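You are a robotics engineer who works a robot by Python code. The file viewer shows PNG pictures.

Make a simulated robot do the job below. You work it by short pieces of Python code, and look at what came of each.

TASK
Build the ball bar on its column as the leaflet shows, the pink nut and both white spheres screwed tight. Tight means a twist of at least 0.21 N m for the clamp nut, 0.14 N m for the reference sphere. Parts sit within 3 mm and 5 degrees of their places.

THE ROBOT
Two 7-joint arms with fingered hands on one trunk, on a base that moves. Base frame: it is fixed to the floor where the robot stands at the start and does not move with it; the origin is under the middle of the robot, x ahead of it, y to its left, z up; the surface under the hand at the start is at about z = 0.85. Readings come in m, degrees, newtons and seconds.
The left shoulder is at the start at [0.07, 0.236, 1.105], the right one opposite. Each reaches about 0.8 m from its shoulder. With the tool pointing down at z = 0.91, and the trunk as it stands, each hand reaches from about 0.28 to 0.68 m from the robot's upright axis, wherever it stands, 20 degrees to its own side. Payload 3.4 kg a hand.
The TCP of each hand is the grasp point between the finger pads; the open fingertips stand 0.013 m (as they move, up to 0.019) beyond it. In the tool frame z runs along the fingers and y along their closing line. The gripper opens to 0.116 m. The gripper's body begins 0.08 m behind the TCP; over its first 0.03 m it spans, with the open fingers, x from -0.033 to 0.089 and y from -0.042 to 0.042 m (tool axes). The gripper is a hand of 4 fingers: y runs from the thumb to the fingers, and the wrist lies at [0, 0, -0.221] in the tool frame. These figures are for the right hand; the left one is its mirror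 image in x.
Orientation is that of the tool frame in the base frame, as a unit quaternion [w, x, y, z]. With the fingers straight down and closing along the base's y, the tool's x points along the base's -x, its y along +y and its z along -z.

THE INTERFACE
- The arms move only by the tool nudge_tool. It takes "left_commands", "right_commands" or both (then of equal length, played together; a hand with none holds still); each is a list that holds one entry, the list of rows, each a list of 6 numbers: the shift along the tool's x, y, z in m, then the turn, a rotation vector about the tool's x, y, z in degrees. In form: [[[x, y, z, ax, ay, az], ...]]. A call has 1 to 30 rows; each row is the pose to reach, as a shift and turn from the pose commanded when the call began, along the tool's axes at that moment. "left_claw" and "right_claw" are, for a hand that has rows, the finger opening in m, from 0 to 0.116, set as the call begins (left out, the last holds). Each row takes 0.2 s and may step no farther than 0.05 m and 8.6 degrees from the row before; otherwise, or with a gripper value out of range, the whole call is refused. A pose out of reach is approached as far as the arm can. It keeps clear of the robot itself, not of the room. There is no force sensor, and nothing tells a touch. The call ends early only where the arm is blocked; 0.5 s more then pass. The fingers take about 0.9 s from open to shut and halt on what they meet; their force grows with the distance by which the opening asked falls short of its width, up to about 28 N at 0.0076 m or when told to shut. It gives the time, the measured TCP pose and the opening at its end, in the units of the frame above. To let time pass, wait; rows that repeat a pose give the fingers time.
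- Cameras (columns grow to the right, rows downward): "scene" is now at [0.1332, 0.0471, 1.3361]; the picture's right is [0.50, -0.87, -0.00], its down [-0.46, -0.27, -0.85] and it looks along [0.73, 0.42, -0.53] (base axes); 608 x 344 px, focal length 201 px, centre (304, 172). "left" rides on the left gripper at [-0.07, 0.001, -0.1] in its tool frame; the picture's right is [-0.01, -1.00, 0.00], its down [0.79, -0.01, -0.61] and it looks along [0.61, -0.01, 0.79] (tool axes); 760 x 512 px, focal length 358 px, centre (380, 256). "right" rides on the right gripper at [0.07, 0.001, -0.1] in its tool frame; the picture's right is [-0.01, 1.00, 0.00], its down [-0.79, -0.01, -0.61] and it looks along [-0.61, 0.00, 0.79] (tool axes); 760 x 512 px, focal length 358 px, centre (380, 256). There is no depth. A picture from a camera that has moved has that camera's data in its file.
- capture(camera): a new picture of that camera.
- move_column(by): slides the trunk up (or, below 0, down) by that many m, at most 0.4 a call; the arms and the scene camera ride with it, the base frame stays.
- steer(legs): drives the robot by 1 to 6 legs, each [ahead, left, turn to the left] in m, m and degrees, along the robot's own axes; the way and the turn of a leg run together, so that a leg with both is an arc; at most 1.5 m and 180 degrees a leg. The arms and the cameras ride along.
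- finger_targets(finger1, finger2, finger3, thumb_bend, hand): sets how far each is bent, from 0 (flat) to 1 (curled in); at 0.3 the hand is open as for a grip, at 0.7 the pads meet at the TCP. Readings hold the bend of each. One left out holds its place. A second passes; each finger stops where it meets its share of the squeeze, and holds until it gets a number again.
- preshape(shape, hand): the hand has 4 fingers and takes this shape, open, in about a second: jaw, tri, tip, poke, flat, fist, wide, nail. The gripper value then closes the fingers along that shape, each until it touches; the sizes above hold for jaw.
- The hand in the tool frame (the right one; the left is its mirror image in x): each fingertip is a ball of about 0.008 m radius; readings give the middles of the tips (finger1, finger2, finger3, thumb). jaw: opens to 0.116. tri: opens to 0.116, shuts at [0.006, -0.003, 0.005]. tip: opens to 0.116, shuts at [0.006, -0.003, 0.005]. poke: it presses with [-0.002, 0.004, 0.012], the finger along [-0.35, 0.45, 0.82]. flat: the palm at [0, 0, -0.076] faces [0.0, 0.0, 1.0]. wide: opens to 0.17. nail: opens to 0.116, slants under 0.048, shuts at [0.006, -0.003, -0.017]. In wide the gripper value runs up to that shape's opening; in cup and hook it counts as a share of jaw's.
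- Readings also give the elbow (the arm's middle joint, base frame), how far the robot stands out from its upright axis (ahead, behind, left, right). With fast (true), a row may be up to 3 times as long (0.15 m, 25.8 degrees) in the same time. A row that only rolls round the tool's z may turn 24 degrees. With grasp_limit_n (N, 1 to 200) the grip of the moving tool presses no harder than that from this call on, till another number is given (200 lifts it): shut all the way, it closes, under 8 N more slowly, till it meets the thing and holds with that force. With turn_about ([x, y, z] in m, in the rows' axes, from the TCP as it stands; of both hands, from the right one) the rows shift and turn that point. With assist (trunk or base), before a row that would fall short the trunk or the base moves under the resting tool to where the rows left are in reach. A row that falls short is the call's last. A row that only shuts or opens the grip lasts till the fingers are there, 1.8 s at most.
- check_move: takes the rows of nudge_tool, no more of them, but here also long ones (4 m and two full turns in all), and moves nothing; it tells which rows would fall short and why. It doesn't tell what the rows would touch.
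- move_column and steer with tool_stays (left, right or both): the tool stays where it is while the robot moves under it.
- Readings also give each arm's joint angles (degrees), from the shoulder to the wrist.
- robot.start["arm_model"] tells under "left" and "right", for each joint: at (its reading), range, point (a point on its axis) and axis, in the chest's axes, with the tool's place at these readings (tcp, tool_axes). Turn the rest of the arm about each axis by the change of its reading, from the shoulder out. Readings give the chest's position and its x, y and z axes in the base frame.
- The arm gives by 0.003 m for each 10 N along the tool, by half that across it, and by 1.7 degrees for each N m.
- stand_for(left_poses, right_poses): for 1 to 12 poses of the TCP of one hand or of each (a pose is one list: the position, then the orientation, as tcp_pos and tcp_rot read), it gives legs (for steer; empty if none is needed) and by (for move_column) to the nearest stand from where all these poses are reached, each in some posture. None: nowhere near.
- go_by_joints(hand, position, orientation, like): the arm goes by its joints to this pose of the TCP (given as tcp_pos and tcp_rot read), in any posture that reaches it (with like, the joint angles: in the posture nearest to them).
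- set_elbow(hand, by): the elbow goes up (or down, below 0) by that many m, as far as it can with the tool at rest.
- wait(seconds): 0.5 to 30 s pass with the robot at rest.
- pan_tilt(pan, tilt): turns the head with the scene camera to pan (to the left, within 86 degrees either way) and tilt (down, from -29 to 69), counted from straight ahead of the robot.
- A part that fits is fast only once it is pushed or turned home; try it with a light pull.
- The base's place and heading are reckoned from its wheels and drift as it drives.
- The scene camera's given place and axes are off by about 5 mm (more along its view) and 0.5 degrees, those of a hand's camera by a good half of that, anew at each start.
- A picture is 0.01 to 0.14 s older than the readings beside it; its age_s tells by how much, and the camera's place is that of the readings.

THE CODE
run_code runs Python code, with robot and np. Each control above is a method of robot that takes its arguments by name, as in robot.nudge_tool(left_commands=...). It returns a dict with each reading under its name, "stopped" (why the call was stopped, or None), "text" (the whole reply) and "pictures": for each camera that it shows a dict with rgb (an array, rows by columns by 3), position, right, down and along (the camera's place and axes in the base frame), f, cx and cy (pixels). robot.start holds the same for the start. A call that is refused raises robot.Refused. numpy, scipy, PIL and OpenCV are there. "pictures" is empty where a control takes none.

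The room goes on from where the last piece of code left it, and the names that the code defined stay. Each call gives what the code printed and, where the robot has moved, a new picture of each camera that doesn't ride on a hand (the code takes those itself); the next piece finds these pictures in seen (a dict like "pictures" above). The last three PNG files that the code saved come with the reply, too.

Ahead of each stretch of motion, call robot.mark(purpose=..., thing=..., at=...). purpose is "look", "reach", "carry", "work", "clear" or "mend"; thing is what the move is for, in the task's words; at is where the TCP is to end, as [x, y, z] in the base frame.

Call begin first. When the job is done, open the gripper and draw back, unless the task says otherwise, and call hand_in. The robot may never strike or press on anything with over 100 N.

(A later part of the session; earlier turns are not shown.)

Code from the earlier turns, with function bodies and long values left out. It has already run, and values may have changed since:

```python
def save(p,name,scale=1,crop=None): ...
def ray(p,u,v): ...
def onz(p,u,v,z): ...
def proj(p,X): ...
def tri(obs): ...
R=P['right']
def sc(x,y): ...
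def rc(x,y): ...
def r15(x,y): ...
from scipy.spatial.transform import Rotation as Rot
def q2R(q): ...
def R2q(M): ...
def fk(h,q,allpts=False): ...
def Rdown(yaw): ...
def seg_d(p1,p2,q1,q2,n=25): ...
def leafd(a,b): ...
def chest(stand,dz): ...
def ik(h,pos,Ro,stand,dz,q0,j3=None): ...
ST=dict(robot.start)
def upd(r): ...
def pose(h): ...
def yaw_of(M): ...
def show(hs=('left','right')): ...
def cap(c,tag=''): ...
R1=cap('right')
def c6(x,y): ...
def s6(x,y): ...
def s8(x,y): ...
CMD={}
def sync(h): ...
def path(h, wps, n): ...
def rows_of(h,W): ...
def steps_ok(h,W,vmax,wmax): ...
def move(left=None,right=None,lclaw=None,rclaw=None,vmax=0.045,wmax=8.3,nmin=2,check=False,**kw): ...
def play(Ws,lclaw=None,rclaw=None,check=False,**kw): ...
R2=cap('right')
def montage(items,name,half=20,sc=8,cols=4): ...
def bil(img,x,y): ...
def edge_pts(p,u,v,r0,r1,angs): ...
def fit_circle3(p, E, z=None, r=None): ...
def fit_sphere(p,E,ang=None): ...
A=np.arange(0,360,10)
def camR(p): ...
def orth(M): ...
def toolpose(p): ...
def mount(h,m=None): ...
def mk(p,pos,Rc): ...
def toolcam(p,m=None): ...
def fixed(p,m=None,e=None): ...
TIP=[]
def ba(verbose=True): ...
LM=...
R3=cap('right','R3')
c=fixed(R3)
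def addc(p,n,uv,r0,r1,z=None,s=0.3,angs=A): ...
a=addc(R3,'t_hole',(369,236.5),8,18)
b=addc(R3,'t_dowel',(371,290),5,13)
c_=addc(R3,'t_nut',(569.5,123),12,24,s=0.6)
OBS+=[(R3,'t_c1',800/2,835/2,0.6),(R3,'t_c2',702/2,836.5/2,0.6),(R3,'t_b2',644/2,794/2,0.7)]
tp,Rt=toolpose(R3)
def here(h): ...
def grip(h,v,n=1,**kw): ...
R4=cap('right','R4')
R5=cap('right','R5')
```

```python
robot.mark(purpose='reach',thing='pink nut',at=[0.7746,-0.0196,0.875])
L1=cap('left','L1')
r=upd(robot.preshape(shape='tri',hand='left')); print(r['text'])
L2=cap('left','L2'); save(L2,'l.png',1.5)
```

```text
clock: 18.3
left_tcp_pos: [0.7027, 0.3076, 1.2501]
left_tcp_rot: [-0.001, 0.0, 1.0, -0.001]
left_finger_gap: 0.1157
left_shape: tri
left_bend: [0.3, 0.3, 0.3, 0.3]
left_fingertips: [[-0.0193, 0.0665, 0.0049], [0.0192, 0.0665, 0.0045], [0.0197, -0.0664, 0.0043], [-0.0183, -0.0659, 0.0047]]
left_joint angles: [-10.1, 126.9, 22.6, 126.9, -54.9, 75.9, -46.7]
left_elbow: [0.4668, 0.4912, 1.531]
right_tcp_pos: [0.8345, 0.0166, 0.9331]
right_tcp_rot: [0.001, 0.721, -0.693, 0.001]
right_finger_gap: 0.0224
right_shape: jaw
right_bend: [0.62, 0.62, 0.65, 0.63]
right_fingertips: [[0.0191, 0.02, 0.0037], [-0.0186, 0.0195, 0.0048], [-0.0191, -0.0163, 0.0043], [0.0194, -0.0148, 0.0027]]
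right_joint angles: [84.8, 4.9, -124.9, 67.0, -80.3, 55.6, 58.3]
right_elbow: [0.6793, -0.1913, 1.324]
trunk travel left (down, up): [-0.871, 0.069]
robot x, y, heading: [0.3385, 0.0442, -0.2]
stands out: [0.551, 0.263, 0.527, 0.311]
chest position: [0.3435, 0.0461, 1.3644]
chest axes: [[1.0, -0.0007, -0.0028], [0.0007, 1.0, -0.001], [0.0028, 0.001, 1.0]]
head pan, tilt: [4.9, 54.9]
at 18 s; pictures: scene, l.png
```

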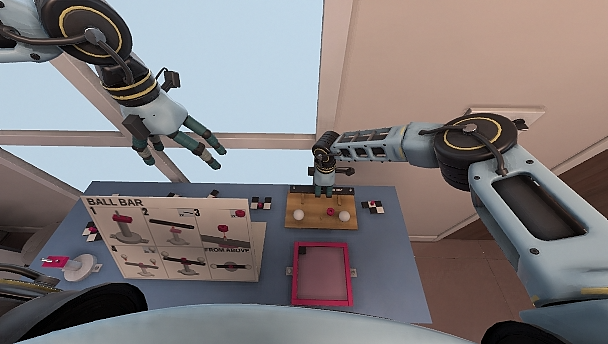

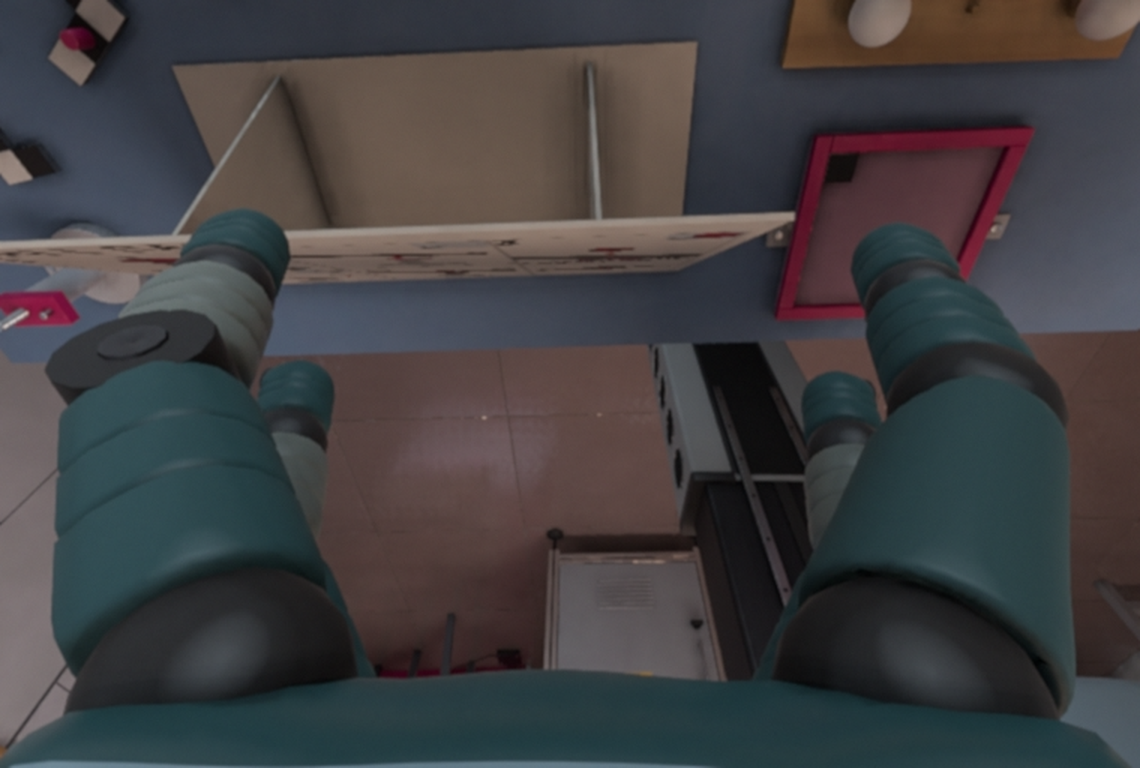

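```python
R4['tag']='R4';R5['tag']='R5'
c5=fixed(R5); print(proj(c5,LM['t_nut']))
a=addc(R5,'t_nut',tuple(proj(c5,LM['t_nut'])),8,16,s=0.5)
ba(False)
def C(p): return fixed(p,None,p.get('e'))
c3=C(R3)
cor=[(1168,142),(1216,154),(1239,200),(1235,250),(1206,302),(1160,331),(1108,340),(1066,331),(1037,283),(1041,232),(1069,190),(1115,155)]
X=np.array([onz(c3,u/2,v/2,LM['t_nut'][2]) for u,v in cor]); d=X-LM['t_nut']; print(np.linalg.norm(d,axis=1)*1000,np.degrees(np.arctan2(d[:,1],d[:,0])))
for z in (0.859,0.861,0.863): print(z,onz(c3,1129/2,129/2,z)-X[0],onz(c3,1014/2,232/2,z)-X[9])
c1=C(R1);c2=C(R2);c0=C(R)
print('peg top',tri([(c2,1019/2,293/2),(c0,*rc(653,268)),(C(R5),815/1.5,238/1.5)]))
print('rest',tri([(c1,*c6(402,346)),(c0,*rc(367,462))]))
E=edge_pts(R,*rc(318,346),9,15,A); sR0=fit_sphere(c0,E);E=edge_pts(R,*rc(1025,313),9,15,A); sL0=fit_sphere(c0,E); print(sR0,sL0)
E=edge_pts(R1,341,3,14,26,np.arange(5,175,5)); sR1=fit_sphere(c1,E);E=edge_pts(R1,497,-5,12,26,np.arange(30,150,5)); sL1=fit_sphere(c1,E); print(sR1,sL1)
for a,b in ((sR0,sR1),(sL0,sL1)):
    X,_=tri([(c0,*a[0]),(c1,*b[0])]); print(X,np.linalg.norm(X-c0['position'])*np.sin(a[1]),np.linalg.norm(X-c1['position'])*np.sin(b[1]))
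save(R5,'a.png',4,(230,120,580,320))
```

```text
[518.5244  86.8483]
t_nut (array([516.4989,  86.9311]), np.float64(0.004442207352061674), np.float64(0.074860149305701))
[14.1979 14.334  13.8298 14.0992 14.82   14.1537 13.5226 13.9772 14.0638 14.6767 14.4902 14.3901] [ -86.6523 -115.2514 -147.8004 -177.288   151.6381  123.5306   91.1824   61.4703   20.9565   -8.6903  -32.8661  -59.4546]
0.859 [-0.0018  0.0009 -0.0161] [-0.0019  0.0044 -0.0161]
0.861 [-0.0009  0.0006 -0.0141] [-0.0012  0.0039 -0.0141]
0.863 [ 0.      0.0003 -0.0121] [-0.0004  0.0033 -0.0121]
peg top (array([0.7498, 0.0134, 0.8654]), [array([-0.5,  0.1]), array([0.1, 0. ]), array([ 0.8, -0.6])])
rest (array([ 0.8086, -0.0536,  0.8656]), [array([-0.2,  0. ]), array([ 0.1, -0. ])])
(array([385.3912, 259.6848]), np.float64(0.03230304990146336), np.float64(0.0895386007485208)) (array([486.1556, 254.9214]), np.float64(0.03155169798660546), np.float64(0.060970279458650405))
(array([340.9148,   0.742 ]), np.float64(0.041642510867504506), np.float64(0.04121361072588804)) (array([497.9098, -10.1657]), np.float64(0.04039605544487695), np.float64(0.05950190157111248))
[ 0.7532 -0.0662  0.8904] 0.018530321287717262 0.018914283525591324
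[0.7457 0.0939 0.8904] 0.018701500215226805 0.018905106573685628
at 18 s; pictures: a.png
```

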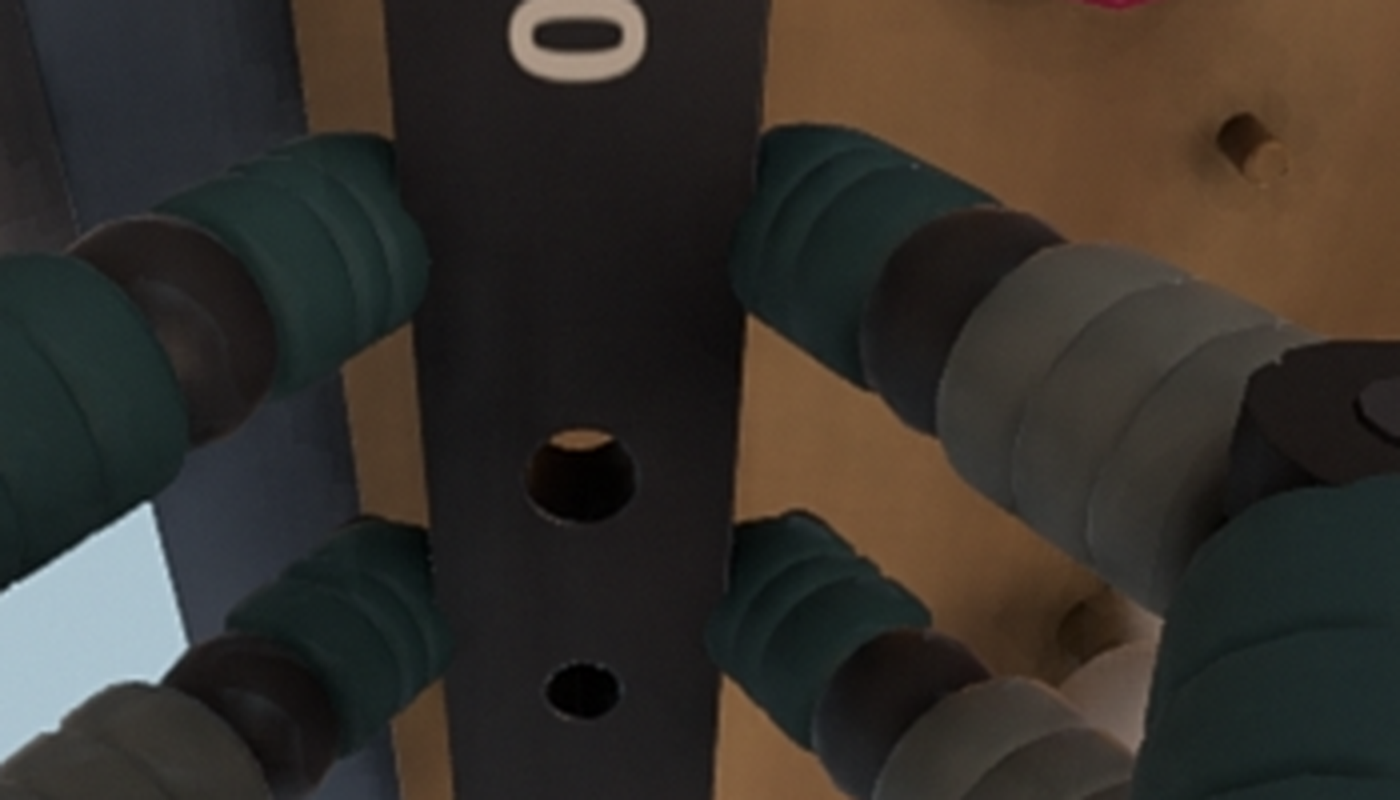

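```python
CMD['left']['p']=np.array([0.7026,0.3072,1.2500])
nut=LM['t_nut'];print(nut)
Lw=[(0.76,0.09,1.21,30),(nut[0],nut[1],1.07,58),(nut[0],nut[1],0.95,65.3)]
Rw=[(0.79,-0.08,1.02,125),(0.75,-0.22,1.06,200),(0.74,-0.28,1.06,272.5)]
r=move(left=Lw,right=Rw,check=True)
r=move(left=Lw+[(nut[0],nut[1],0.875,65.3)],check=True)
for j3 in (-100,-127,-150):
    q,e,pts=ik('left',(nut[0],nut[1],0.875),Rdown(65),(0.3425,0.046,0),0.26,np.array([70,5,j3,50,-90,60,0.]),j3); print(np.round(q),round(e,2),pts[3],round(min(leafd(pts[1],pts[3]),leafd(pts[3],pts[5])),3))
for j3 in (70,50,30):
    q,e,pts=ik('left',(nut[0],nut[1],0.875),Rdown(65),(0.3425,0.046,0),0.26,np.array([-60,140,j3,50,-90,60,0.]),j3); print(np.round(q),round(e,2),pts[3],round(min(leafd(pts[1],pts[3]),leafd(pts[3],pts[5])),3))
```

```text
[ 0.7747 -0.0195  0.8751]
25 rows: left hand would fall short: row 10, 11, 12, 13, 14, 15, 16, 17, 18, 19, 20, 21, 22, 23, 24, 25 (row 10: joint 1, 2 at its end (1 is at the shoulder); short by 0.021 m and 3.0 degrees; the last pose is in reach with the trunk moved by -0.3 m; with assist the robot looks for a place from which the rows are in reach)
left fingertips at the last pose, as now bent (base frame): [[0.722, 0.025, 0.946], [0.707, -0.01, 0.946], [0.827, -0.065, 0.946], [0.842, -0.03, 0.946]]
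right fingertips at the last pose, as now bent (base frame): [[0.757, -0.262, 1.058], [0.758, -0.3, 1.058], [0.723, -0.301, 1.058], [0.722, -0.263, 1.059]]
18 rows: left hand would fall short: row 6, 7, 8, 9, 10, 11, 12, 13, 14, 15, 16, 17, 18 (row 6: joint 1, 2 at its end (1 is at the shoulder); short by 0.005 m and 1.0 degrees; the last pose is in reach with the trunk moved by -0.4 m; with assist the robot looks for a place from which the rows are in reach)
left fingertips at the last pose, as now bent (base frame): [[0.723, 0.025, 0.871], [0.707, -0.01, 0.871], [0.827, -0.065, 0.871], [0.843, -0.03, 0.871]]
[  59.   -7. -100.   52. -112.   67.   41.] 0.0 [0.6378 0.2215 1.2234] 0.089
[  73.  -13. -127.   52.  -83.   54.   43.] 0.0 [0.6554 0.1989 1.2725] 0.128
[  81.  -21. -147.   52.  -57.   44.   38.] 0.0 [0.653  0.1682 1.3035] 0.158
[ -66.  147.   36.  122. -100.   23.   62.] 22.82 [0.6372 0.4158 1.442 ] 0.113
[ -66.  147.   36.  122. -101.   22.   62.] 22.81 [0.6372 0.416  1.4418] 0.11
[ -66.  147.   35.  122. -102.   21.   62.] 22.81 [0.6371 0.4162 1.4416] 0.108
at 18 s; pictures: scene
```

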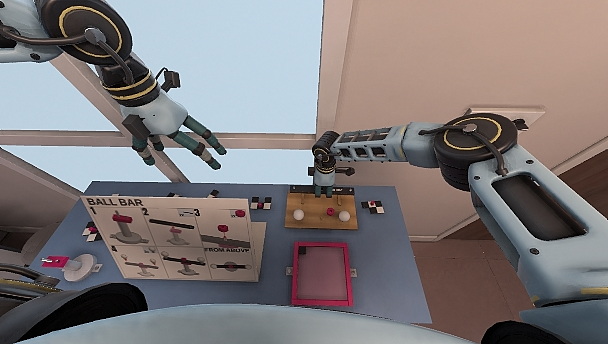

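```python
stand=(0.3425,0.046,0);dz=0.26
q0=np.array(ST['left_joint angles'])
def sim(h,qa,qb,stand,dz,n=21):
    c,Rc=chest(stand,dz); out=[]
    for t in np.linspace(0,1,n):
        p,Ro,pts=fk(h,qa+t*(qb-qa),True); out.append((Rc@p+c,Rc@Ro,[Rc@x+c for x in pts]))
    return out
for pos,yaw in [((0.72,0.12,1.22),65),((0.76,0.02,1.2),65),((0.7747,-0.0195,1.1),65),((0.7747,-0.0195,1.0),65),((0.68,0.2,1.25),40)]:
  for j3 in (-80,-100,-127):
    q,e,pts=ik('left',pos,Rdown(yaw),stand,dz,np.array([90,10,j3,90,-90,60,20.]),j3)
    o=sim('left',q0,q,stand,dz); T=np.array([a[0] for a in o]); a=T[0];b=T[-1];u=(b-a)/np.linalg.norm(b-a)
    dev=max(np.linalg.norm(t-a-u*np.clip((t-a)@u,0,np.linalg.norm(b-a))) for t in T)
    print(pos,np.round(q),round(e,2),'dev %.3f'%dev,'min',T.min(0),'max',T.max(0),'leaf %.3f'%min(leafd(x[0],x[2][5]) for x in o),'tilt %.0f'%max(np.degrees(np.arccos(-x[1][2,2])) for x in o))
```

```text
code20:14: RuntimeWarning: invalid value encountered in arccos
  print(pos,np.round(q),round(e,2),'dev %.3f'%dev,'min',T.min(0),'max',T.max(0),'leaf %.3f'%min(leafd(x[0],x[2][5]) for x in o),'tilt %.0f'%max(np.degrees(np.arccos(-x[1][2,2])) for x in o))
(0.72, 0.12, 1.22) [ 94.  34. -80. 115. -82. 100.  57.] 0.0 dev 0.048 min [0.7002 0.12   1.2182] max [0.7293 0.3531 1.258 ] leaf 0.110 tilt nan
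(0.72, 0.12, 1.22) [ 114.   34. -100.  115.  -71.   85.   54.] 0.0 dev 0.041 min [0.7002 0.1158 1.22  ] max [0.7326 0.3457 1.2598] leaf 0.131 tilt nan
(0.72, 0.12, 1.22) [ 140.   24. -127.  115.  -50.   65.   42.] 0.0 dev 0.073 min [0.6831 0.067  1.22  ] max [0.7321 0.3309 1.2813] leaf 0.136 tilt nan
(0.76, 0.02, 1.2) [ 90.  12. -80.  93. -90. 100.  56.] 0.0 dev 0.080 min [0.7002 0.02   1.1926] max [0.783  0.3649 1.2596] leaf 0.124 tilt nan
(0.76, 0.02, 1.2) [ 108.   12. -100.   93.  -72.   83.   53.] 0.0 dev 0.064 min [0.7002 0.02   1.2   ] max [0.7801 0.3511 1.2614] leaf 0.136 tilt nan
(0.76, 0.02, 1.2) [ 133.    1. -127.   93.  -41.   63.   39.] 0.0 dev 0.087 min [ 0.7002 -0.022   1.2   ] max [0.7661 0.3302 1.2876] leaf 0.136 tilt nan
(0.7747, -0.0195, 1.1) [  74.    3.  -80.   82. -107.   96.   51.] 0.0 dev 0.132 min [ 0.7002 -0.0195  1.0921] max [0.7976 0.3828 1.2555] leaf 0.106 tilt nan
(0.7747, -0.0195, 1.1) [  92.    3. -100.   82.  -87.   80.   53.] 0.0 dev 0.100 min [ 0.7002 -0.0195  1.1   ] max [0.7969 0.3641 1.256 ] leaf 0.119 tilt nan
(0.7747, -0.0195, 1.1) [ 115.   -7. -127.   82.  -54.   59.   45.] 0.0 dev 0.081 min [ 0.7002 -0.0514  1.1   ] max [0.7872 0.339  1.2564] leaf 0.136 tilt nan
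(0.7747, -0.0195, 1.0) [  60.    1.  -80.   75. -121.   90.   46.] 0.0 dev 0.174 min [ 0.7002 -0.0195  0.9896] max [0.7898 0.4008 1.2528] leaf 0.100 tilt nan
(0.7747, -0.0195, 1.0) [  76.    1. -100.   75. -101.   77.   51.] 0.0 dev 0.138 min [ 0.7002 -0.0195  1.    ] max [0.7911 0.3808 1.2528] leaf 0.103 tilt nan
(0.7747, -0.0195, 1.0) [  97.   -8. -127.   75.  -70.   56.   49.] 0.0 dev 0.092 min [ 0.7002 -0.0379  1.    ] max [0.7888 0.352  1.2528] leaf 0.109 tilt nan
(0.68, 0.2, 1.25) [102.  54. -80. 129. -72. 100.  28.] 0.0 dev 0.045 min [0.68   0.2    1.2432] max [0.7002 0.349  1.2605] leaf 0.124 tilt nan
(0.68, 0.2, 1.25) [ 121.   54. -100.  129.  -66.   90.   24.] 0.0 dev 0.042 min [0.6786 0.1935 1.25  ] max [0.7002 0.3466 1.2623] leaf 0.131 tilt nan
(0.68, 0.2, 1.25) [ 147.   46. -127.  129.  -55.   76.   16.] 0.0 dev 0.047 min [0.668  0.1555 1.2496] max [0.7023 0.3382 1.273 ] leaf 0.131 tilt nan
at 18 s; pictures: none, as the robot has not moved
```

```python
robot.mark(purpose='carry',thing='bar',at=[0.74,-0.28,1.06])
r=move(right=Rw); show(['right'])
robot.mark(purpose='reach',thing='pink nut',at=[0.7747,-0.0195,0.875])
pos=(0.7747,-0.01,1.17)
q,e,pts=ik('left',pos,Rdown(65.3),stand,dz,np.array([110,0,-118,90,-60,70,45.]),-118); print(q,e)
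o=sim('left',np.array(ST['left_joint angles']),q,stand,dz); print(min(leafd(x[0],x[2][5]) for x in o),np.array([a[0] for a in o]).max(0))
upd(robot.preshape(shape='jaw',hand='left'))
r=upd(robot.go_by_joints(hand='left',position=list(pos),orientation=R2q(Rdown(65.3)),like=[float(x) for x in q])); show()
CMD['left']=dict(p=np.array(pos),yaw=65.3,R=Rdown(65.3))
L3=cap('left','L3'); save(L3,'l.png',2)
move(left=[(nut[0],nut[1],0.875,65.3)],check=True)
```

```text
right [ 0.7384 -0.2827  1.0625] yaw -87.7 z [-0.0057 -0.0001 -1.    ] gap 0.0224 q [107.0, 76.1, -123.3, 117.7, -94.2, 73.5, -141.3] elb [0.497, -0.4501, 1.3696]
base [0.3385, 0.0442, -0.2] chest [0.3421, 0.0449, 1.3626] t 24.2
[ 118.8395   -0.367  -118.       84.057   -55.7532   68.7839   45.7467] 3.010984661817698e-07
0.13784189058485496 [0.7884 0.3427 1.2631]
Traceback (most recent call last):
  File "code21", line 9, in <module>
    r=upd(robot.go_by_joints(hand='left',position=list(pos),orientation=R2q(Rdown(65.3)),like=[float(x) for x in q])); show()
          ~~~~~~~~~~~~~~~~~~^^^^^^^^^^^^^^^^^^^^^^^^^^^^^^^^^^^^^^^^^^^^^^^^^^^^^^^^^^^^^^^^^^^^^^^^^^^^^^^^^^^^^^^^
Refused: it found no way there; nothing moved
at 25 s; pictures: scene
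```

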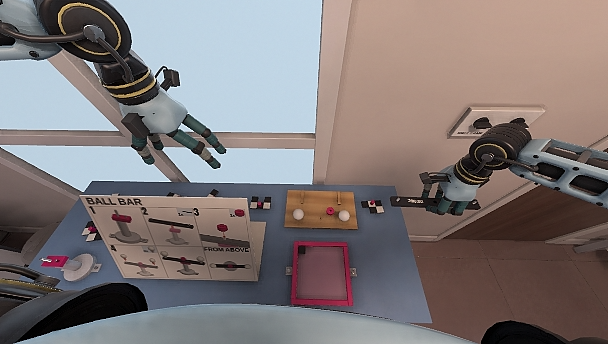

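```python
done=False
for pos,j3 in [((0.76,0.02,1.2),-100),((0.76,0.02,1.2),-85),((0.74,0.07,1.21),-100),((0.72,0.12,1.22),-100),((0.72,0.12,1.22),-80),((0.68,0.2,1.25),-100),((0.68,0.2,1.25),-80)]:
    q,e,pts=ik('left',pos,Rdown(65.3),stand,dz,np.array([110,10,j3,90,-60,70,45.]),j3)
    try:
        r=upd(robot.go_by_joints(hand='left',position=list(pos),orientation=R2q(Rdown(65.3)),like=[float(x) for x in q])); done=True; print('went',pos,q); break
    except robot.Refused as ex: print(pos,np.round(q),ex)
show()
if done:
    CMD['left']=dict(p=np.array(pos),yaw=65.3,R=Rdown(65.3))
    L3=cap('left','L3'); save(L3,'l.png',2)
    move(left=[(nut[0],nut[1],1.05,65.3),(nut[0],nut[1],0.875,65.3)],check=True)
```

```text
(0.76, 0.02, 1.2) [ 108.   12. -100.   93.  -72.   83.   53.] it found no way there; nothing moved
(0.76, 0.02, 1.2) [ 94.  13. -85.  93. -85.  96.  56.] it found no way there; nothing moved
(0.74, 0.07, 1.21) [ 111.   23. -100.  105.  -72.   84.   55.] it found no way there; nothing moved
went (0.72, 0.12, 1.22) [ 113.5222   34.2586 -100.      115.4362  -70.8548   85.0585   53.9249]
left [0.7207 0.1202 1.2208] yaw 65.2 z [-0.0022  0.0034 -1.    ] gap 0.1157 q [115.0, 34.4, -100.8, 115.9, -69.9, 84.7, 54.0] elb [0.6295, 0.4122, 1.4638]
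right [ 0.7367 -0.282   1.0609] yaw -87.7 z [-0.0057 -0.0001 -1.    ] gap 0.0225 q [103.2, 76.6, -119.2, 117.9, -95.1, 74.3, -141.0] elb [0.4982, -0.4513, 1.3707]
base [0.3385, 0.0442, -0.2] chest [0.3423, 0.0433, 1.3646] t 30.6
13 rows: every row is in reach
left fingertips at the last pose, as now bent (base frame): [[0.723, 0.025, 0.87], [0.707, -0.009, 0.87], [0.827, -0.064, 0.87], [0.843, -0.03, 0.87]]
at 31 s; pictures: scene, l.png
```

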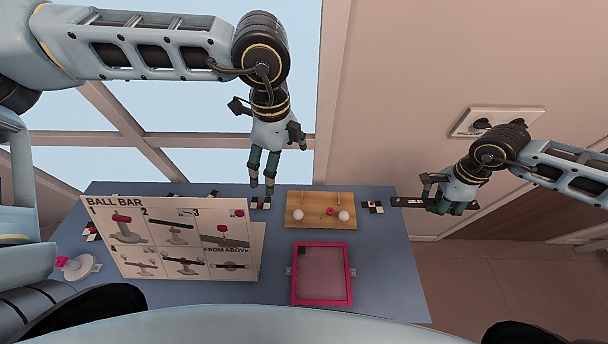

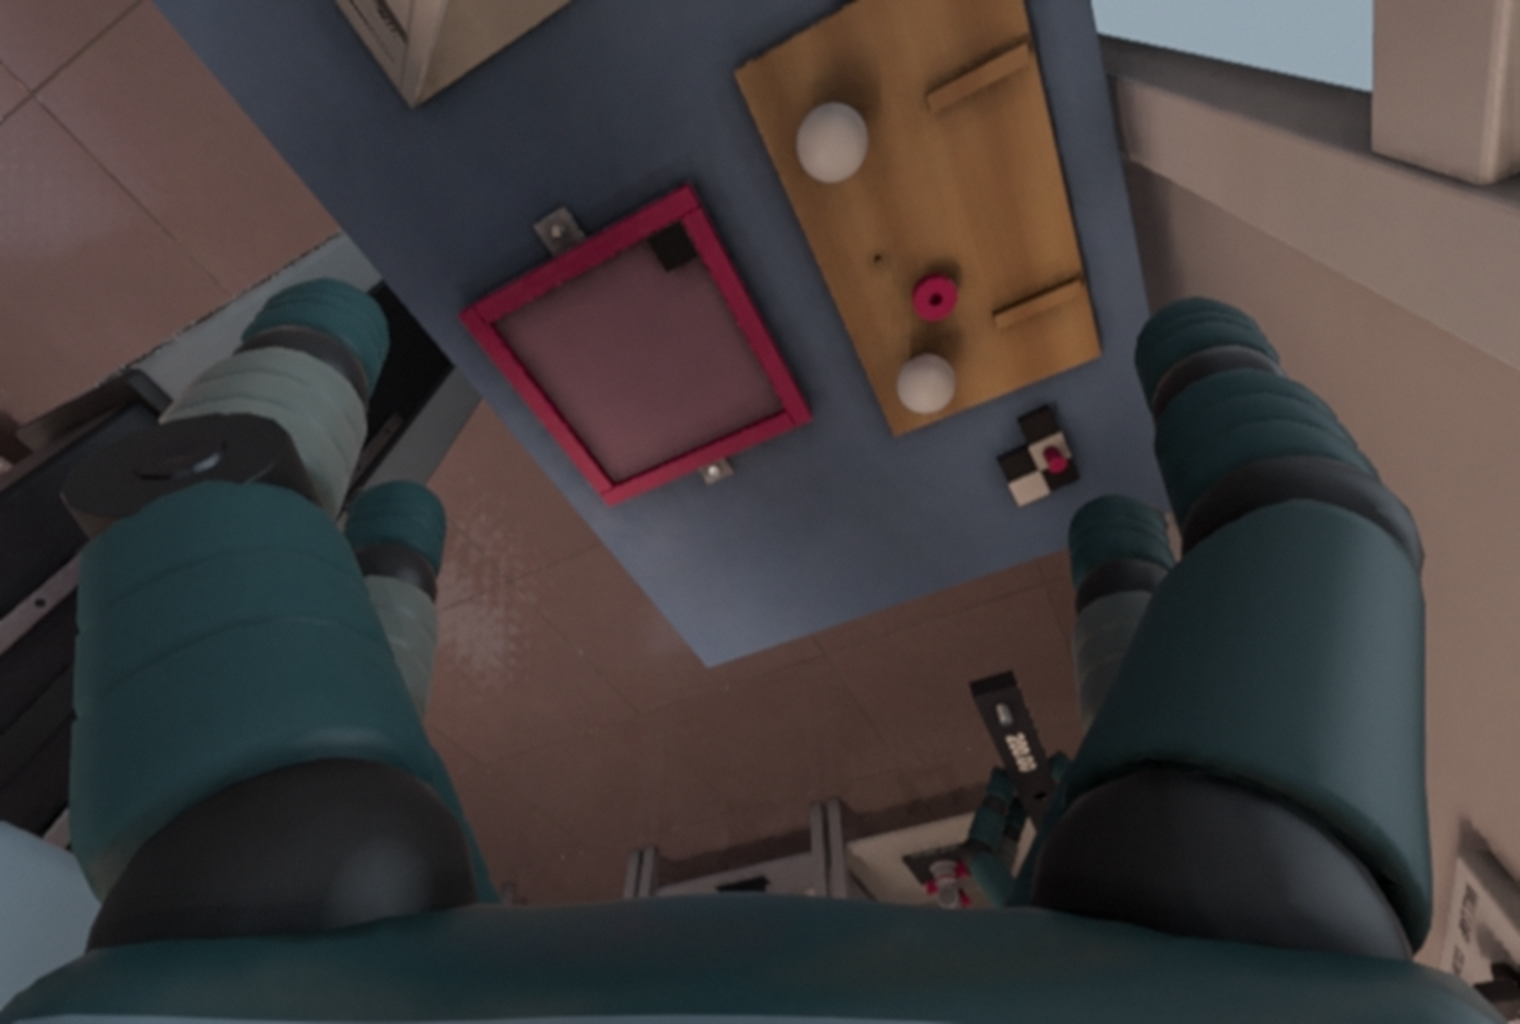

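```python
r=move(left=[(nut[0]-0.005,nut[1]+0.015,1.08,65.3),(nut[0],nut[1],0.94,65.3)],lclaw=0.026); show(['left']); print(ST['left_fingertips'])
L4=cap('left','L4'); save(L4,'l.png',2)
def armclear(h):
    q=np.array(ST[h+'_joint angles']); p,Ro,pts=fk(h,q,True); c=np.array(ST['chest position']); Rc=np.array(ST['chest axes']).T
    pts=[Rc@x+c for x in pts]; return leafd(pts[1],pts[3]),leafd(pts[3],pts[5])
print(armclear('left'))
```

```text
left [ 0.7752 -0.018   0.9397] yaw 65.2 z [-0.0049  0.004  -1.    ] gap 0.0251 q [80.4, -4.7, -117.4, 68.0, -89.2, 61.9, 50.1] elb [0.6751, 0.2353, 1.3062]
base [0.3385, 0.0442, -0.2] chest [0.3424, 0.0431, 1.3638] t 33.5
[[-0.0192, 0.0195, 0.0052], [0.0189, 0.0215, 0.0044], [0.0183, -0.0211, 0.005], [-0.0187, -0.0212, 0.0048]]
(np.float64(0.1863068170588203), np.float64(0.15571771569891033))
at 33 s; pictures: scene, l.png
```

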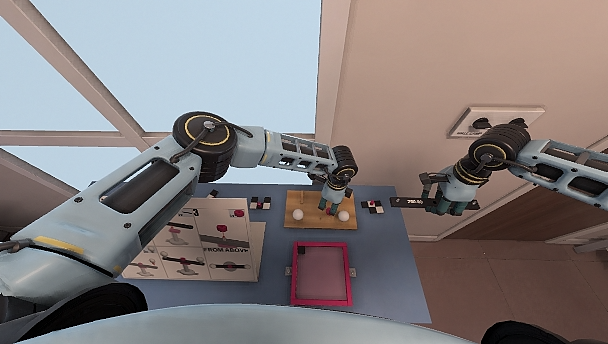

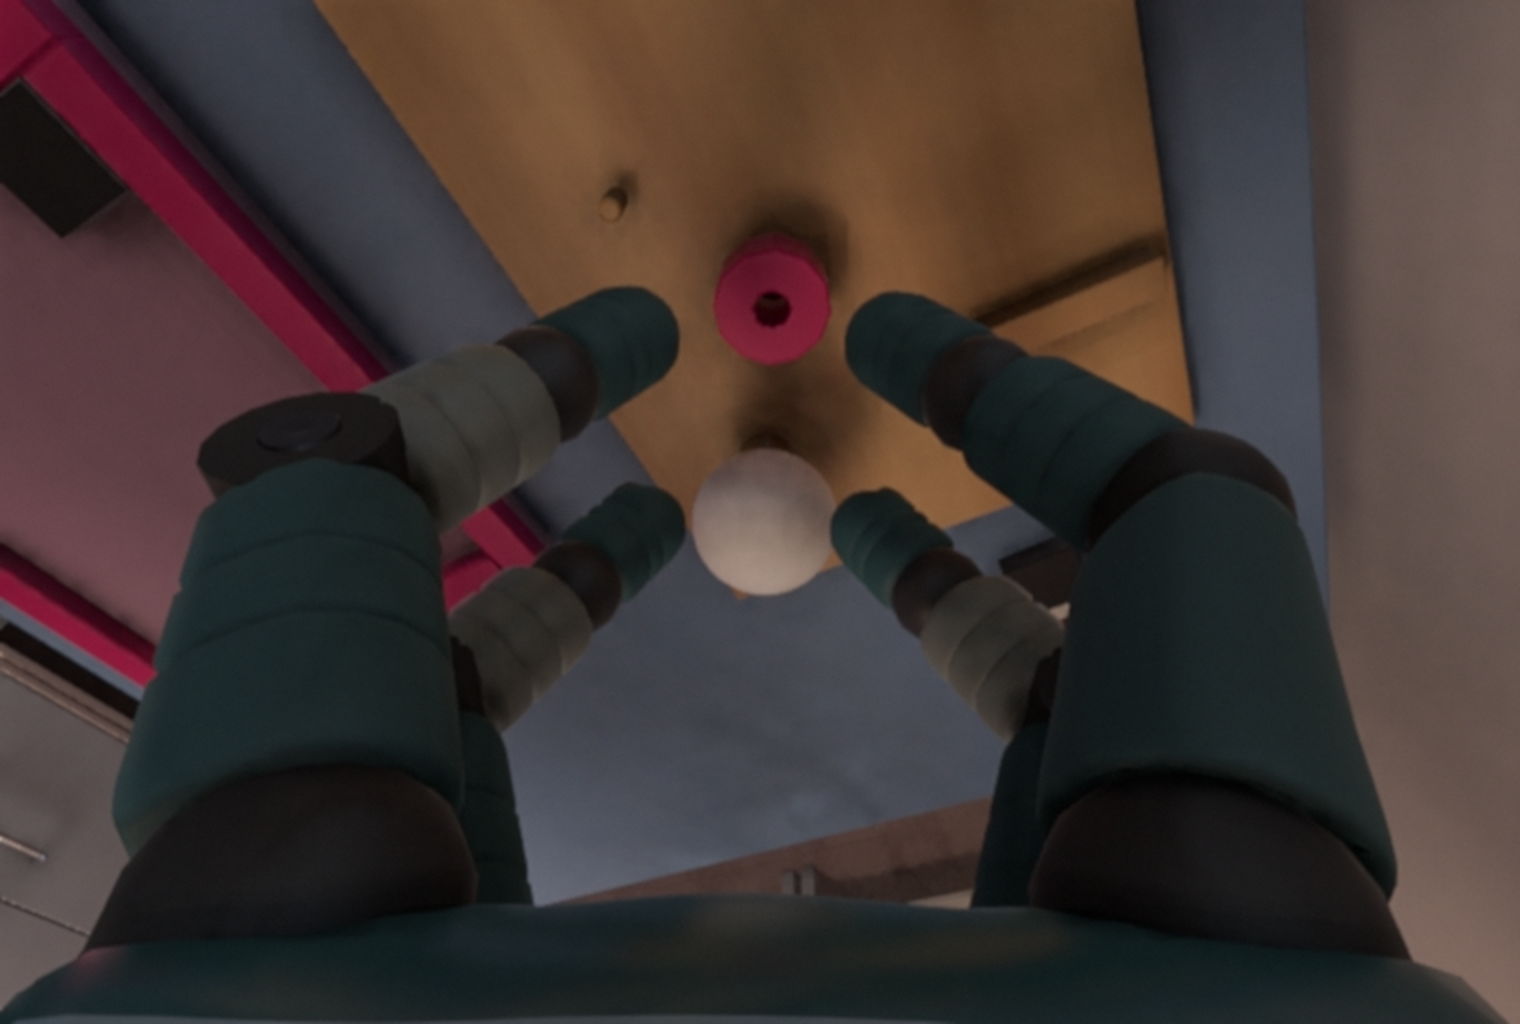

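```python
tipsL=[]
for uv,r_,angs in [((315,168),25,np.arange(-120,45,5)),((447,171),25,np.arange(135,300,5)),((321,263),21,np.arange(-100,45,5)),((437,265),21,np.arange(140,280,5))]:
    E=edge_pts(L4,*uv,r_-6,r_+6,angs); o=fit_sphere(L4,E); print(o,0.0078/np.sin(o[1])); tipsL.append(o[0])
g=0.0251/2+0.0078
for X,t in zip([(-0.019,g,0.0047),(-0.019,-g,0.0047),(0.019,g,0.0047),(0.019,-g,0.0047)],tipsL): TIP.append((L4,np.array(X),*t,1.0))
LM['t_sR']=np.array([0.7532,-0.0662,0.8904]);LM['t_sL']=np.array([0.7457,0.0939,0.8904]);LM['t_peg']=np.array([0.7498,0.0134,0.8654])
OBS+=[(R,'t_sR',*sR0[0],0.3),(R,'t_sL',*sL0[0],0.3),(R1,'t_sR',*sR1[0],0.5),(R1,'t_sL',*sL1[0],0.8)]
def adds(p,n,uv,r0,r1,angs=A,s=0.3):
    E=edge_pts(p,*uv,r0,r1,angs); o=fit_sphere(p,E); OBS.append((p,n,*o[0],s)); print(n,o,np.sin(o[1])*np.linalg.norm(LM[n]-fixed(p)['position'])); return o[0]
a=adds(L4,'t_sR',(382,261),30,42,np.r_[20:170:8,195:345:8]); b=adds(L3,'t_sR',(463,192),10,19); c_=adds(L3,'t_sL',(416,71),13,24)
d=addc(L4,'t_nut',(386,155),5,13,s=0.4); e=addc(L3,'t_nut',(468,150),1.5,6,s=0.4)
OBS+=[(L4,'t_peg',612/2,208/2,0.6),(R2,'t_peg',1019/2,293/2,0.6),(R5,'t_peg',230+1267/4,120+165/4,0.6)]
montage([(L4,*t) for t in tipsL]+[(L4,*a),(L4,*d),(L3,*e),(L4,306,104)],'a.png',40,5)
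ba()
tp,Rt=toolpose(L4); print(tp,L4['e'])
```

```text
(array([314.6666, 169.1044]), np.float64(0.06719305856600671), np.float64(0.1371603504410243)) 0.11617081643473108
(array([447.3032, 171.764 ]), np.float64(0.06663167159199895), np.float64(0.10416204288213507)) 0.1171481146736477
(array([321.7356, 263.558 ]), np.float64(0.058409965508627315), np.float64(0.1137164846420663)) 0.13361481965185265
(array([435.3452, 265.6485]), np.float64(0.056155630118324196), np.float64(0.09581767204157961)) 0.13897272603842867
t_sR (array([382.5161, 260.9298]), np.float64(0.10172173092078521), np.float64(0.11936887076905615)) 0.01957202915164137
t_sR (array([463.0777, 192.1231]), np.float64(0.038278062929643544), np.float64(0.12946024119581742)) 0.01902533656055188
t_sL (array([416.0826,  71.6734]), np.float64(0.04361223174546149), np.float64(0.07011146887671484)) 0.019131590353937303
t_nut (array([386.0362, 154.9283]), np.float64(0.004321403991579364), np.float64(0.06320900410447441))
t_nut (array([467.9362, 149.9026]), np.float64(0.0037073555188356605), np.float64(0.09536408170487909))
cost 69.5 dof 64
right [-4.1   3.84  1.52  0.23 -0.01 -0.02] +- [0.34 0.33 0.41 0.09 0.12 0.14]
left [ 4.99 -1.36  2.03 -0.48 -0.25 -0.84] +- [0.45 0.32 0.63 0.13 0.13 0.18]
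t_b2 [0.8589 0.1492 0.8584] [0.59 0.92 1.03]
t_c1 [0.8139 0.1314 0.8806] [0.49 0.67 0.72]
t_c2 [0.8394 0.1329 0.8806] [0.49 0.7  0.73]
t_dowel [0.8307 0.0416 0.8806] [0.29 0.44 0.72]
t_hole [0.8318 0.0176 0.8806] [0.27 0.38 0.72]
t_nut [ 0.7754 -0.0195  0.8754] [0.33 0.3  0.7 ]
t_peg [0.75   0.0138 0.8666] [0.52 0.41 1.12]
t_sL [0.7463 0.0939 0.8903] [0.52 0.47 1.08]
t_sR [ 0.7536 -0.0661  0.8907] [0.39 0.46 0.72]
 big ('R2', 't_peg') [0.8511 2.2462]
 big ('tip', array([0.019 , 0.0204, 0.0047])) [2.6379 0.7404]
[ 0.775  -0.0183  0.9391] [-0.8823 -0.1711  0.2031 -0.0033  0.0251  0.0079]
at 33 s; pictures: a.png
```

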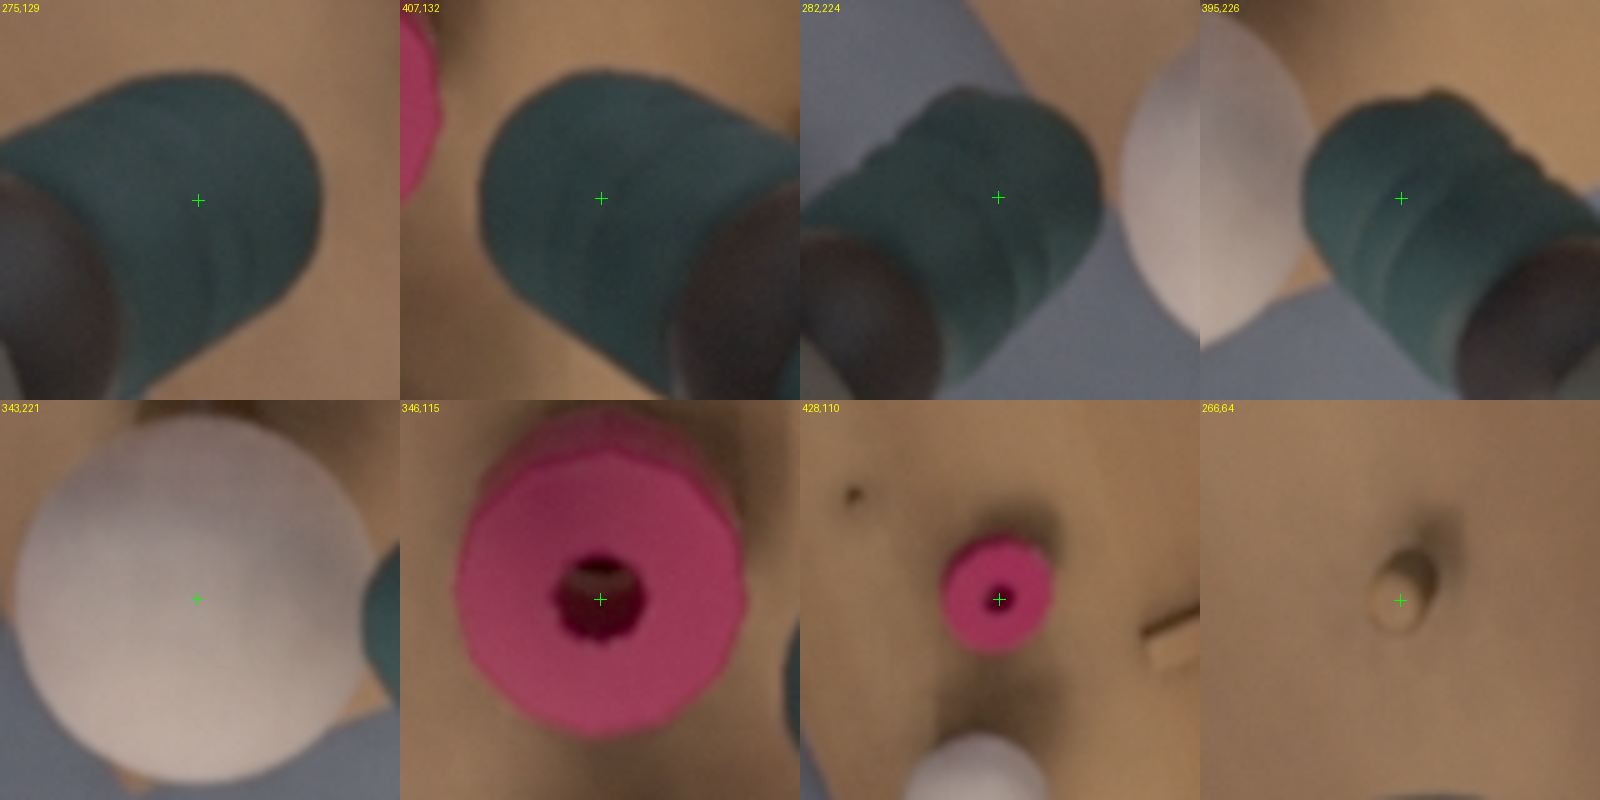

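```python
def tpose(p):
    tp,Rt=toolpose(p); e=p.get('e',np.zeros(6))
    return tp+e[:3]/1000, Rot.from_rotvec(np.radians(e[3:])).as_matrix()@Rt
def syncp(p,keepyaw=True):
    h=p['cam']; tp,Rt=tpose(p); y=yaw_of(Rt); y0=CMD[h]['yaw']; y=y0+((y-y0+180)%360-180)
    CMD[h]=dict(p=tp.copy(),yaw=y,R=Rt.copy())
syncp(L4); nut=LM['t_nut']
r=move(left=[(nut[0],nut[1],0.91,65.3),(nut[0],nut[1],0.8768,65.3)],vmax=0.016); show(['left']); print(armclear('left'))
L5=cap('left','L5'); save(L5,'l.png',2); print(toolpose(L5))
d=addc(L5,'t_nut',tuple(proj(fixed(L5),nut)),8,19,s=0.4)
a=adds(L5,'t_sR',tuple(proj(fixed(L5),LM['t_sR'])),40,56,np.r_[60:120:6,235:305:6],s=0.5)
ba('t_n'); tp,Rt=tpose(L5); print(Rt.T@(LM['t_nut']-tp))
```

```text
left [ 0.7749 -0.0203  0.8775] yaw 65.3 z [ 0.0032 -0.005  -1.    ] gap 0.0251 q [70.9, -9.5, -120.2, 54.7, -91.3, 57.1, 45.0] elb [0.658, 0.2122, 1.2648]
base [0.3385, 0.0442, -0.2] chest [0.3424, 0.043, 1.3638] t 35.1
(np.float64(0.1457574784885937), np.float64(0.11990770412908643))
(array([ 0.7755, -0.0204,  0.8763]), array([[-0.4176, -0.9086,  0.0045],
       [-0.9087,  0.4175, -0.0026],
       [ 0.0005, -0.0052, -1.    ]]))
t_nut (array([378.8748, 225.9145]), np.float64(0.004353018178954813), np.float64(0.06309310958076737))
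t_sR (array([375.5928, 360.2169]), np.float64(0.13358878023368798), np.float64(0.14909491578700657)) 0.019017131991296895
cost 69.6 dof 68
right [-4.1   3.83  1.53  0.23 -0.01 -0.02] +- [0.32 0.33 0.39 0.09 0.12 0.14]
left [ 4.96 -1.35  1.99 -0.48 -0.24 -0.84] +- [0.45 0.3  0.61 0.12 0.12 0.18]
t_nut [ 0.7755 -0.0195  0.8754] [0.28 0.27 0.57]
 big ('R2', 't_peg') [0.8452 2.2501]
 big ('tip', array([0.019 , 0.0204, 0.0047])) [2.6607 0.714 ]
[-0.0009  0.0004  0.001 ]
at 35 s; pictures: scene, l.png
```

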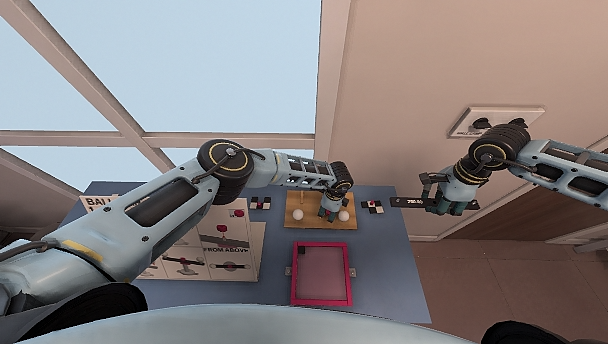

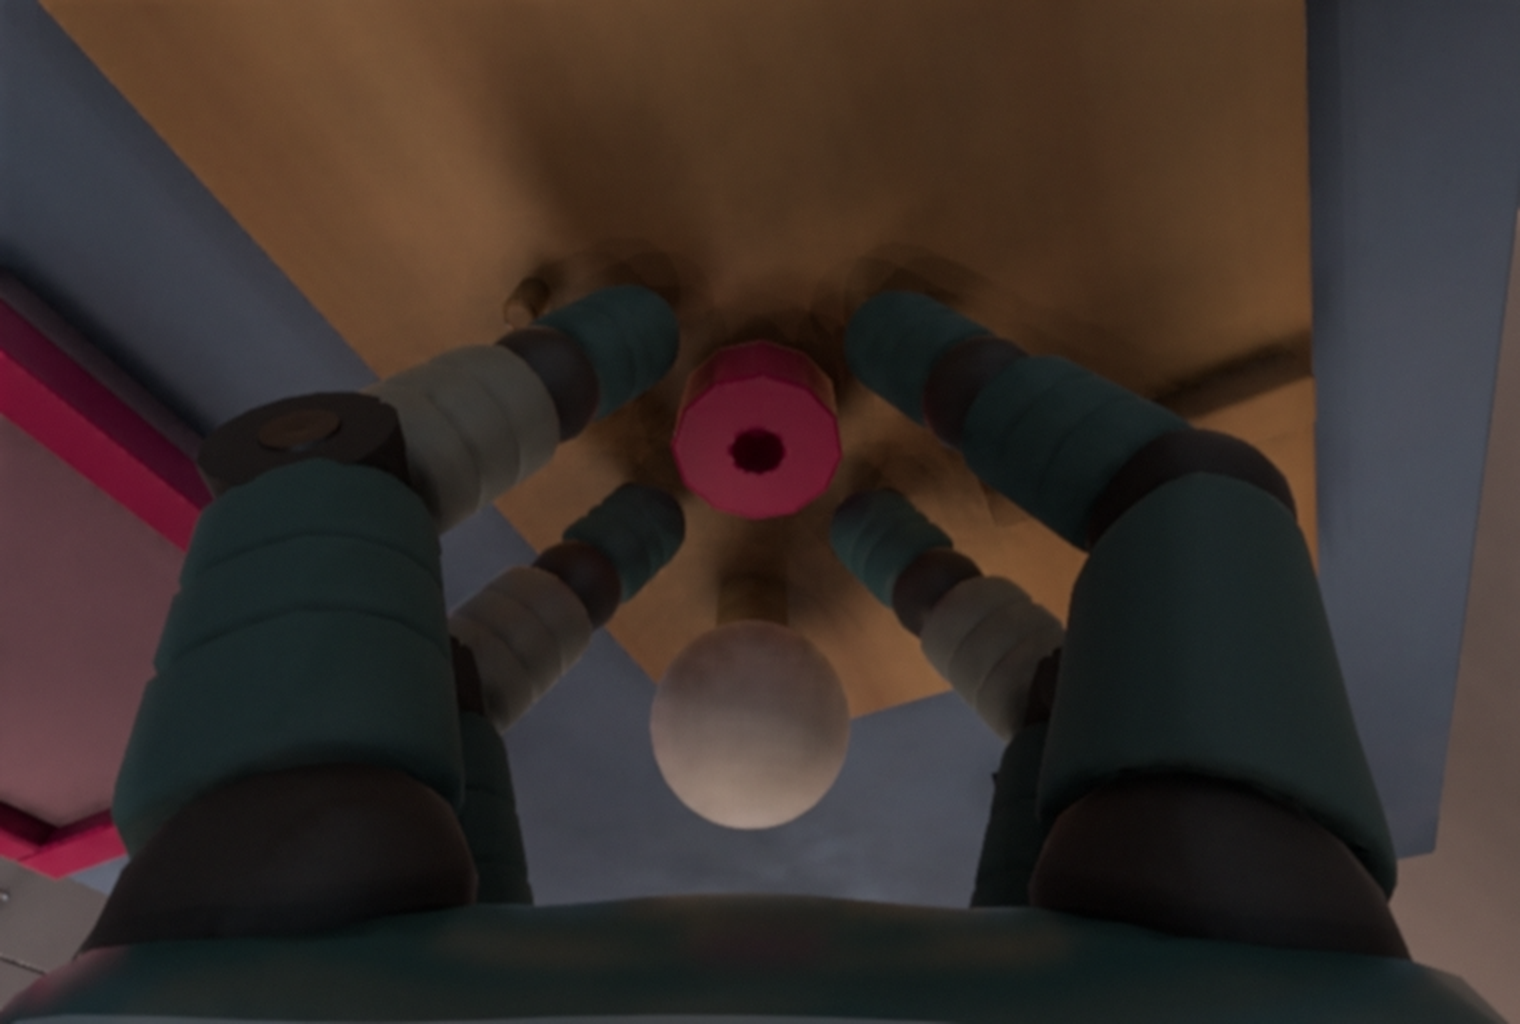

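```python
play({'left':[here('left')+[0.0001,0.0007,-0.0008,0]]})
r=grip('left',0.0); print(ST['left_finger_gap'],ST['left_fingertips'],ST['left_bend'])
L6=cap('left','L6'); save(L6,'a.png',3,(200,100,560,340)); show(['left'])
```

```text
0.0002 [[-0.0189, 0.0038, 0.0031], [0.0188, 0.0031, 0.0024], [0.0183, -0.0041, 0.0024], [-0.0206, -0.0017, 0.0026]] [0.72, 0.73, 0.73, 0.73]
left [ 0.776  -0.0193  0.8759] yaw 65.3 z [ 0.0038 -0.0023 -1.    ] gap 0.0002 q [70.8, -9.4, -120.3, 54.7, -91.4, 56.9, 45.0] elb [0.658, 0.2122, 1.2648]
base [0.3385, 0.0442, -0.2] chest [0.3425, 0.0431, 1.3638] t 37.0
at 37 s; pictures: scene, a.png
```

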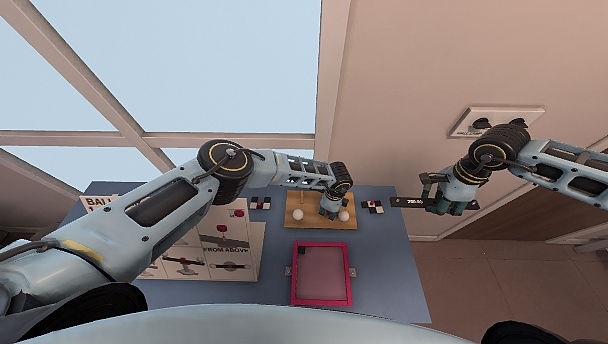

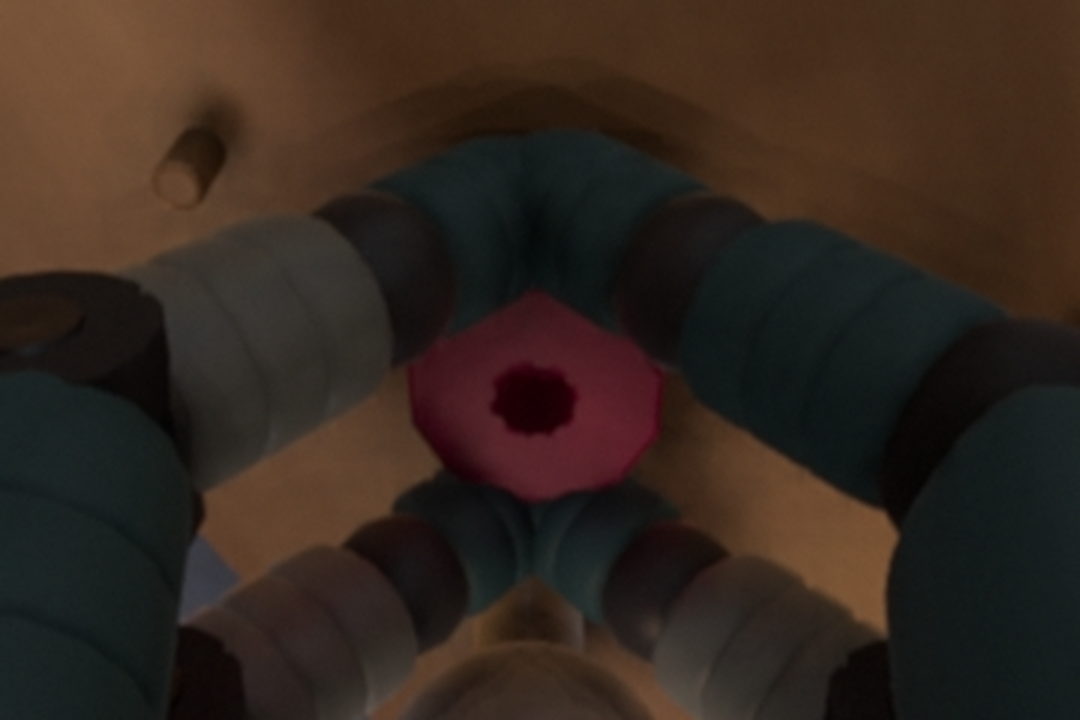

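```python
robot.mark(purpose='carry',thing='pink nut',at=[0.525,0.781,0.975])
r=move(left=[here('left')+[0,0,0.04,0]],vmax=0.01); show(['left']); print(ST['left_fingertips'])
L7=cap('left','L7'); save(L7,'a.png',3,(200,100,560,340))
for p in (L6,L7):
    E=edge_pts(p,378,233,8,19,A); t=toolcam(p); print(fit_circle3(t,E,-0.001))
R6=cap('right','R6'); save(R6,'b.png',1.5)
```

```text
left [ 0.7762 -0.0198  0.9158] yaw 65.4 z [ 0.006  -0.0057 -1.    ] gap 0.0002 q [77.6, -6.7, -119.7, 63.5, -89.4, 59.0, 48.7] elb [0.6691, 0.2229, 1.2917]
base [0.3385, 0.0442, -0.2] chest [0.3432, 0.0435, 1.3649] t 38.8
[[-0.0194, 0.0051, 0.0042], [0.0192, 0.0036, 0.0035], [0.019, 0.0, 0.0015], [-0.019, -0.0008, 0.0002]]
(array([377.7375, 233.7302]), np.float64(0.004616074374537476), np.float64(0.1695466338648005))
(array([373.0653, 233.9869]), np.float64(0.004498387655252505), np.float64(0.13276424410891197))
at 39 s; pictures: scene, a.png, b.png
```

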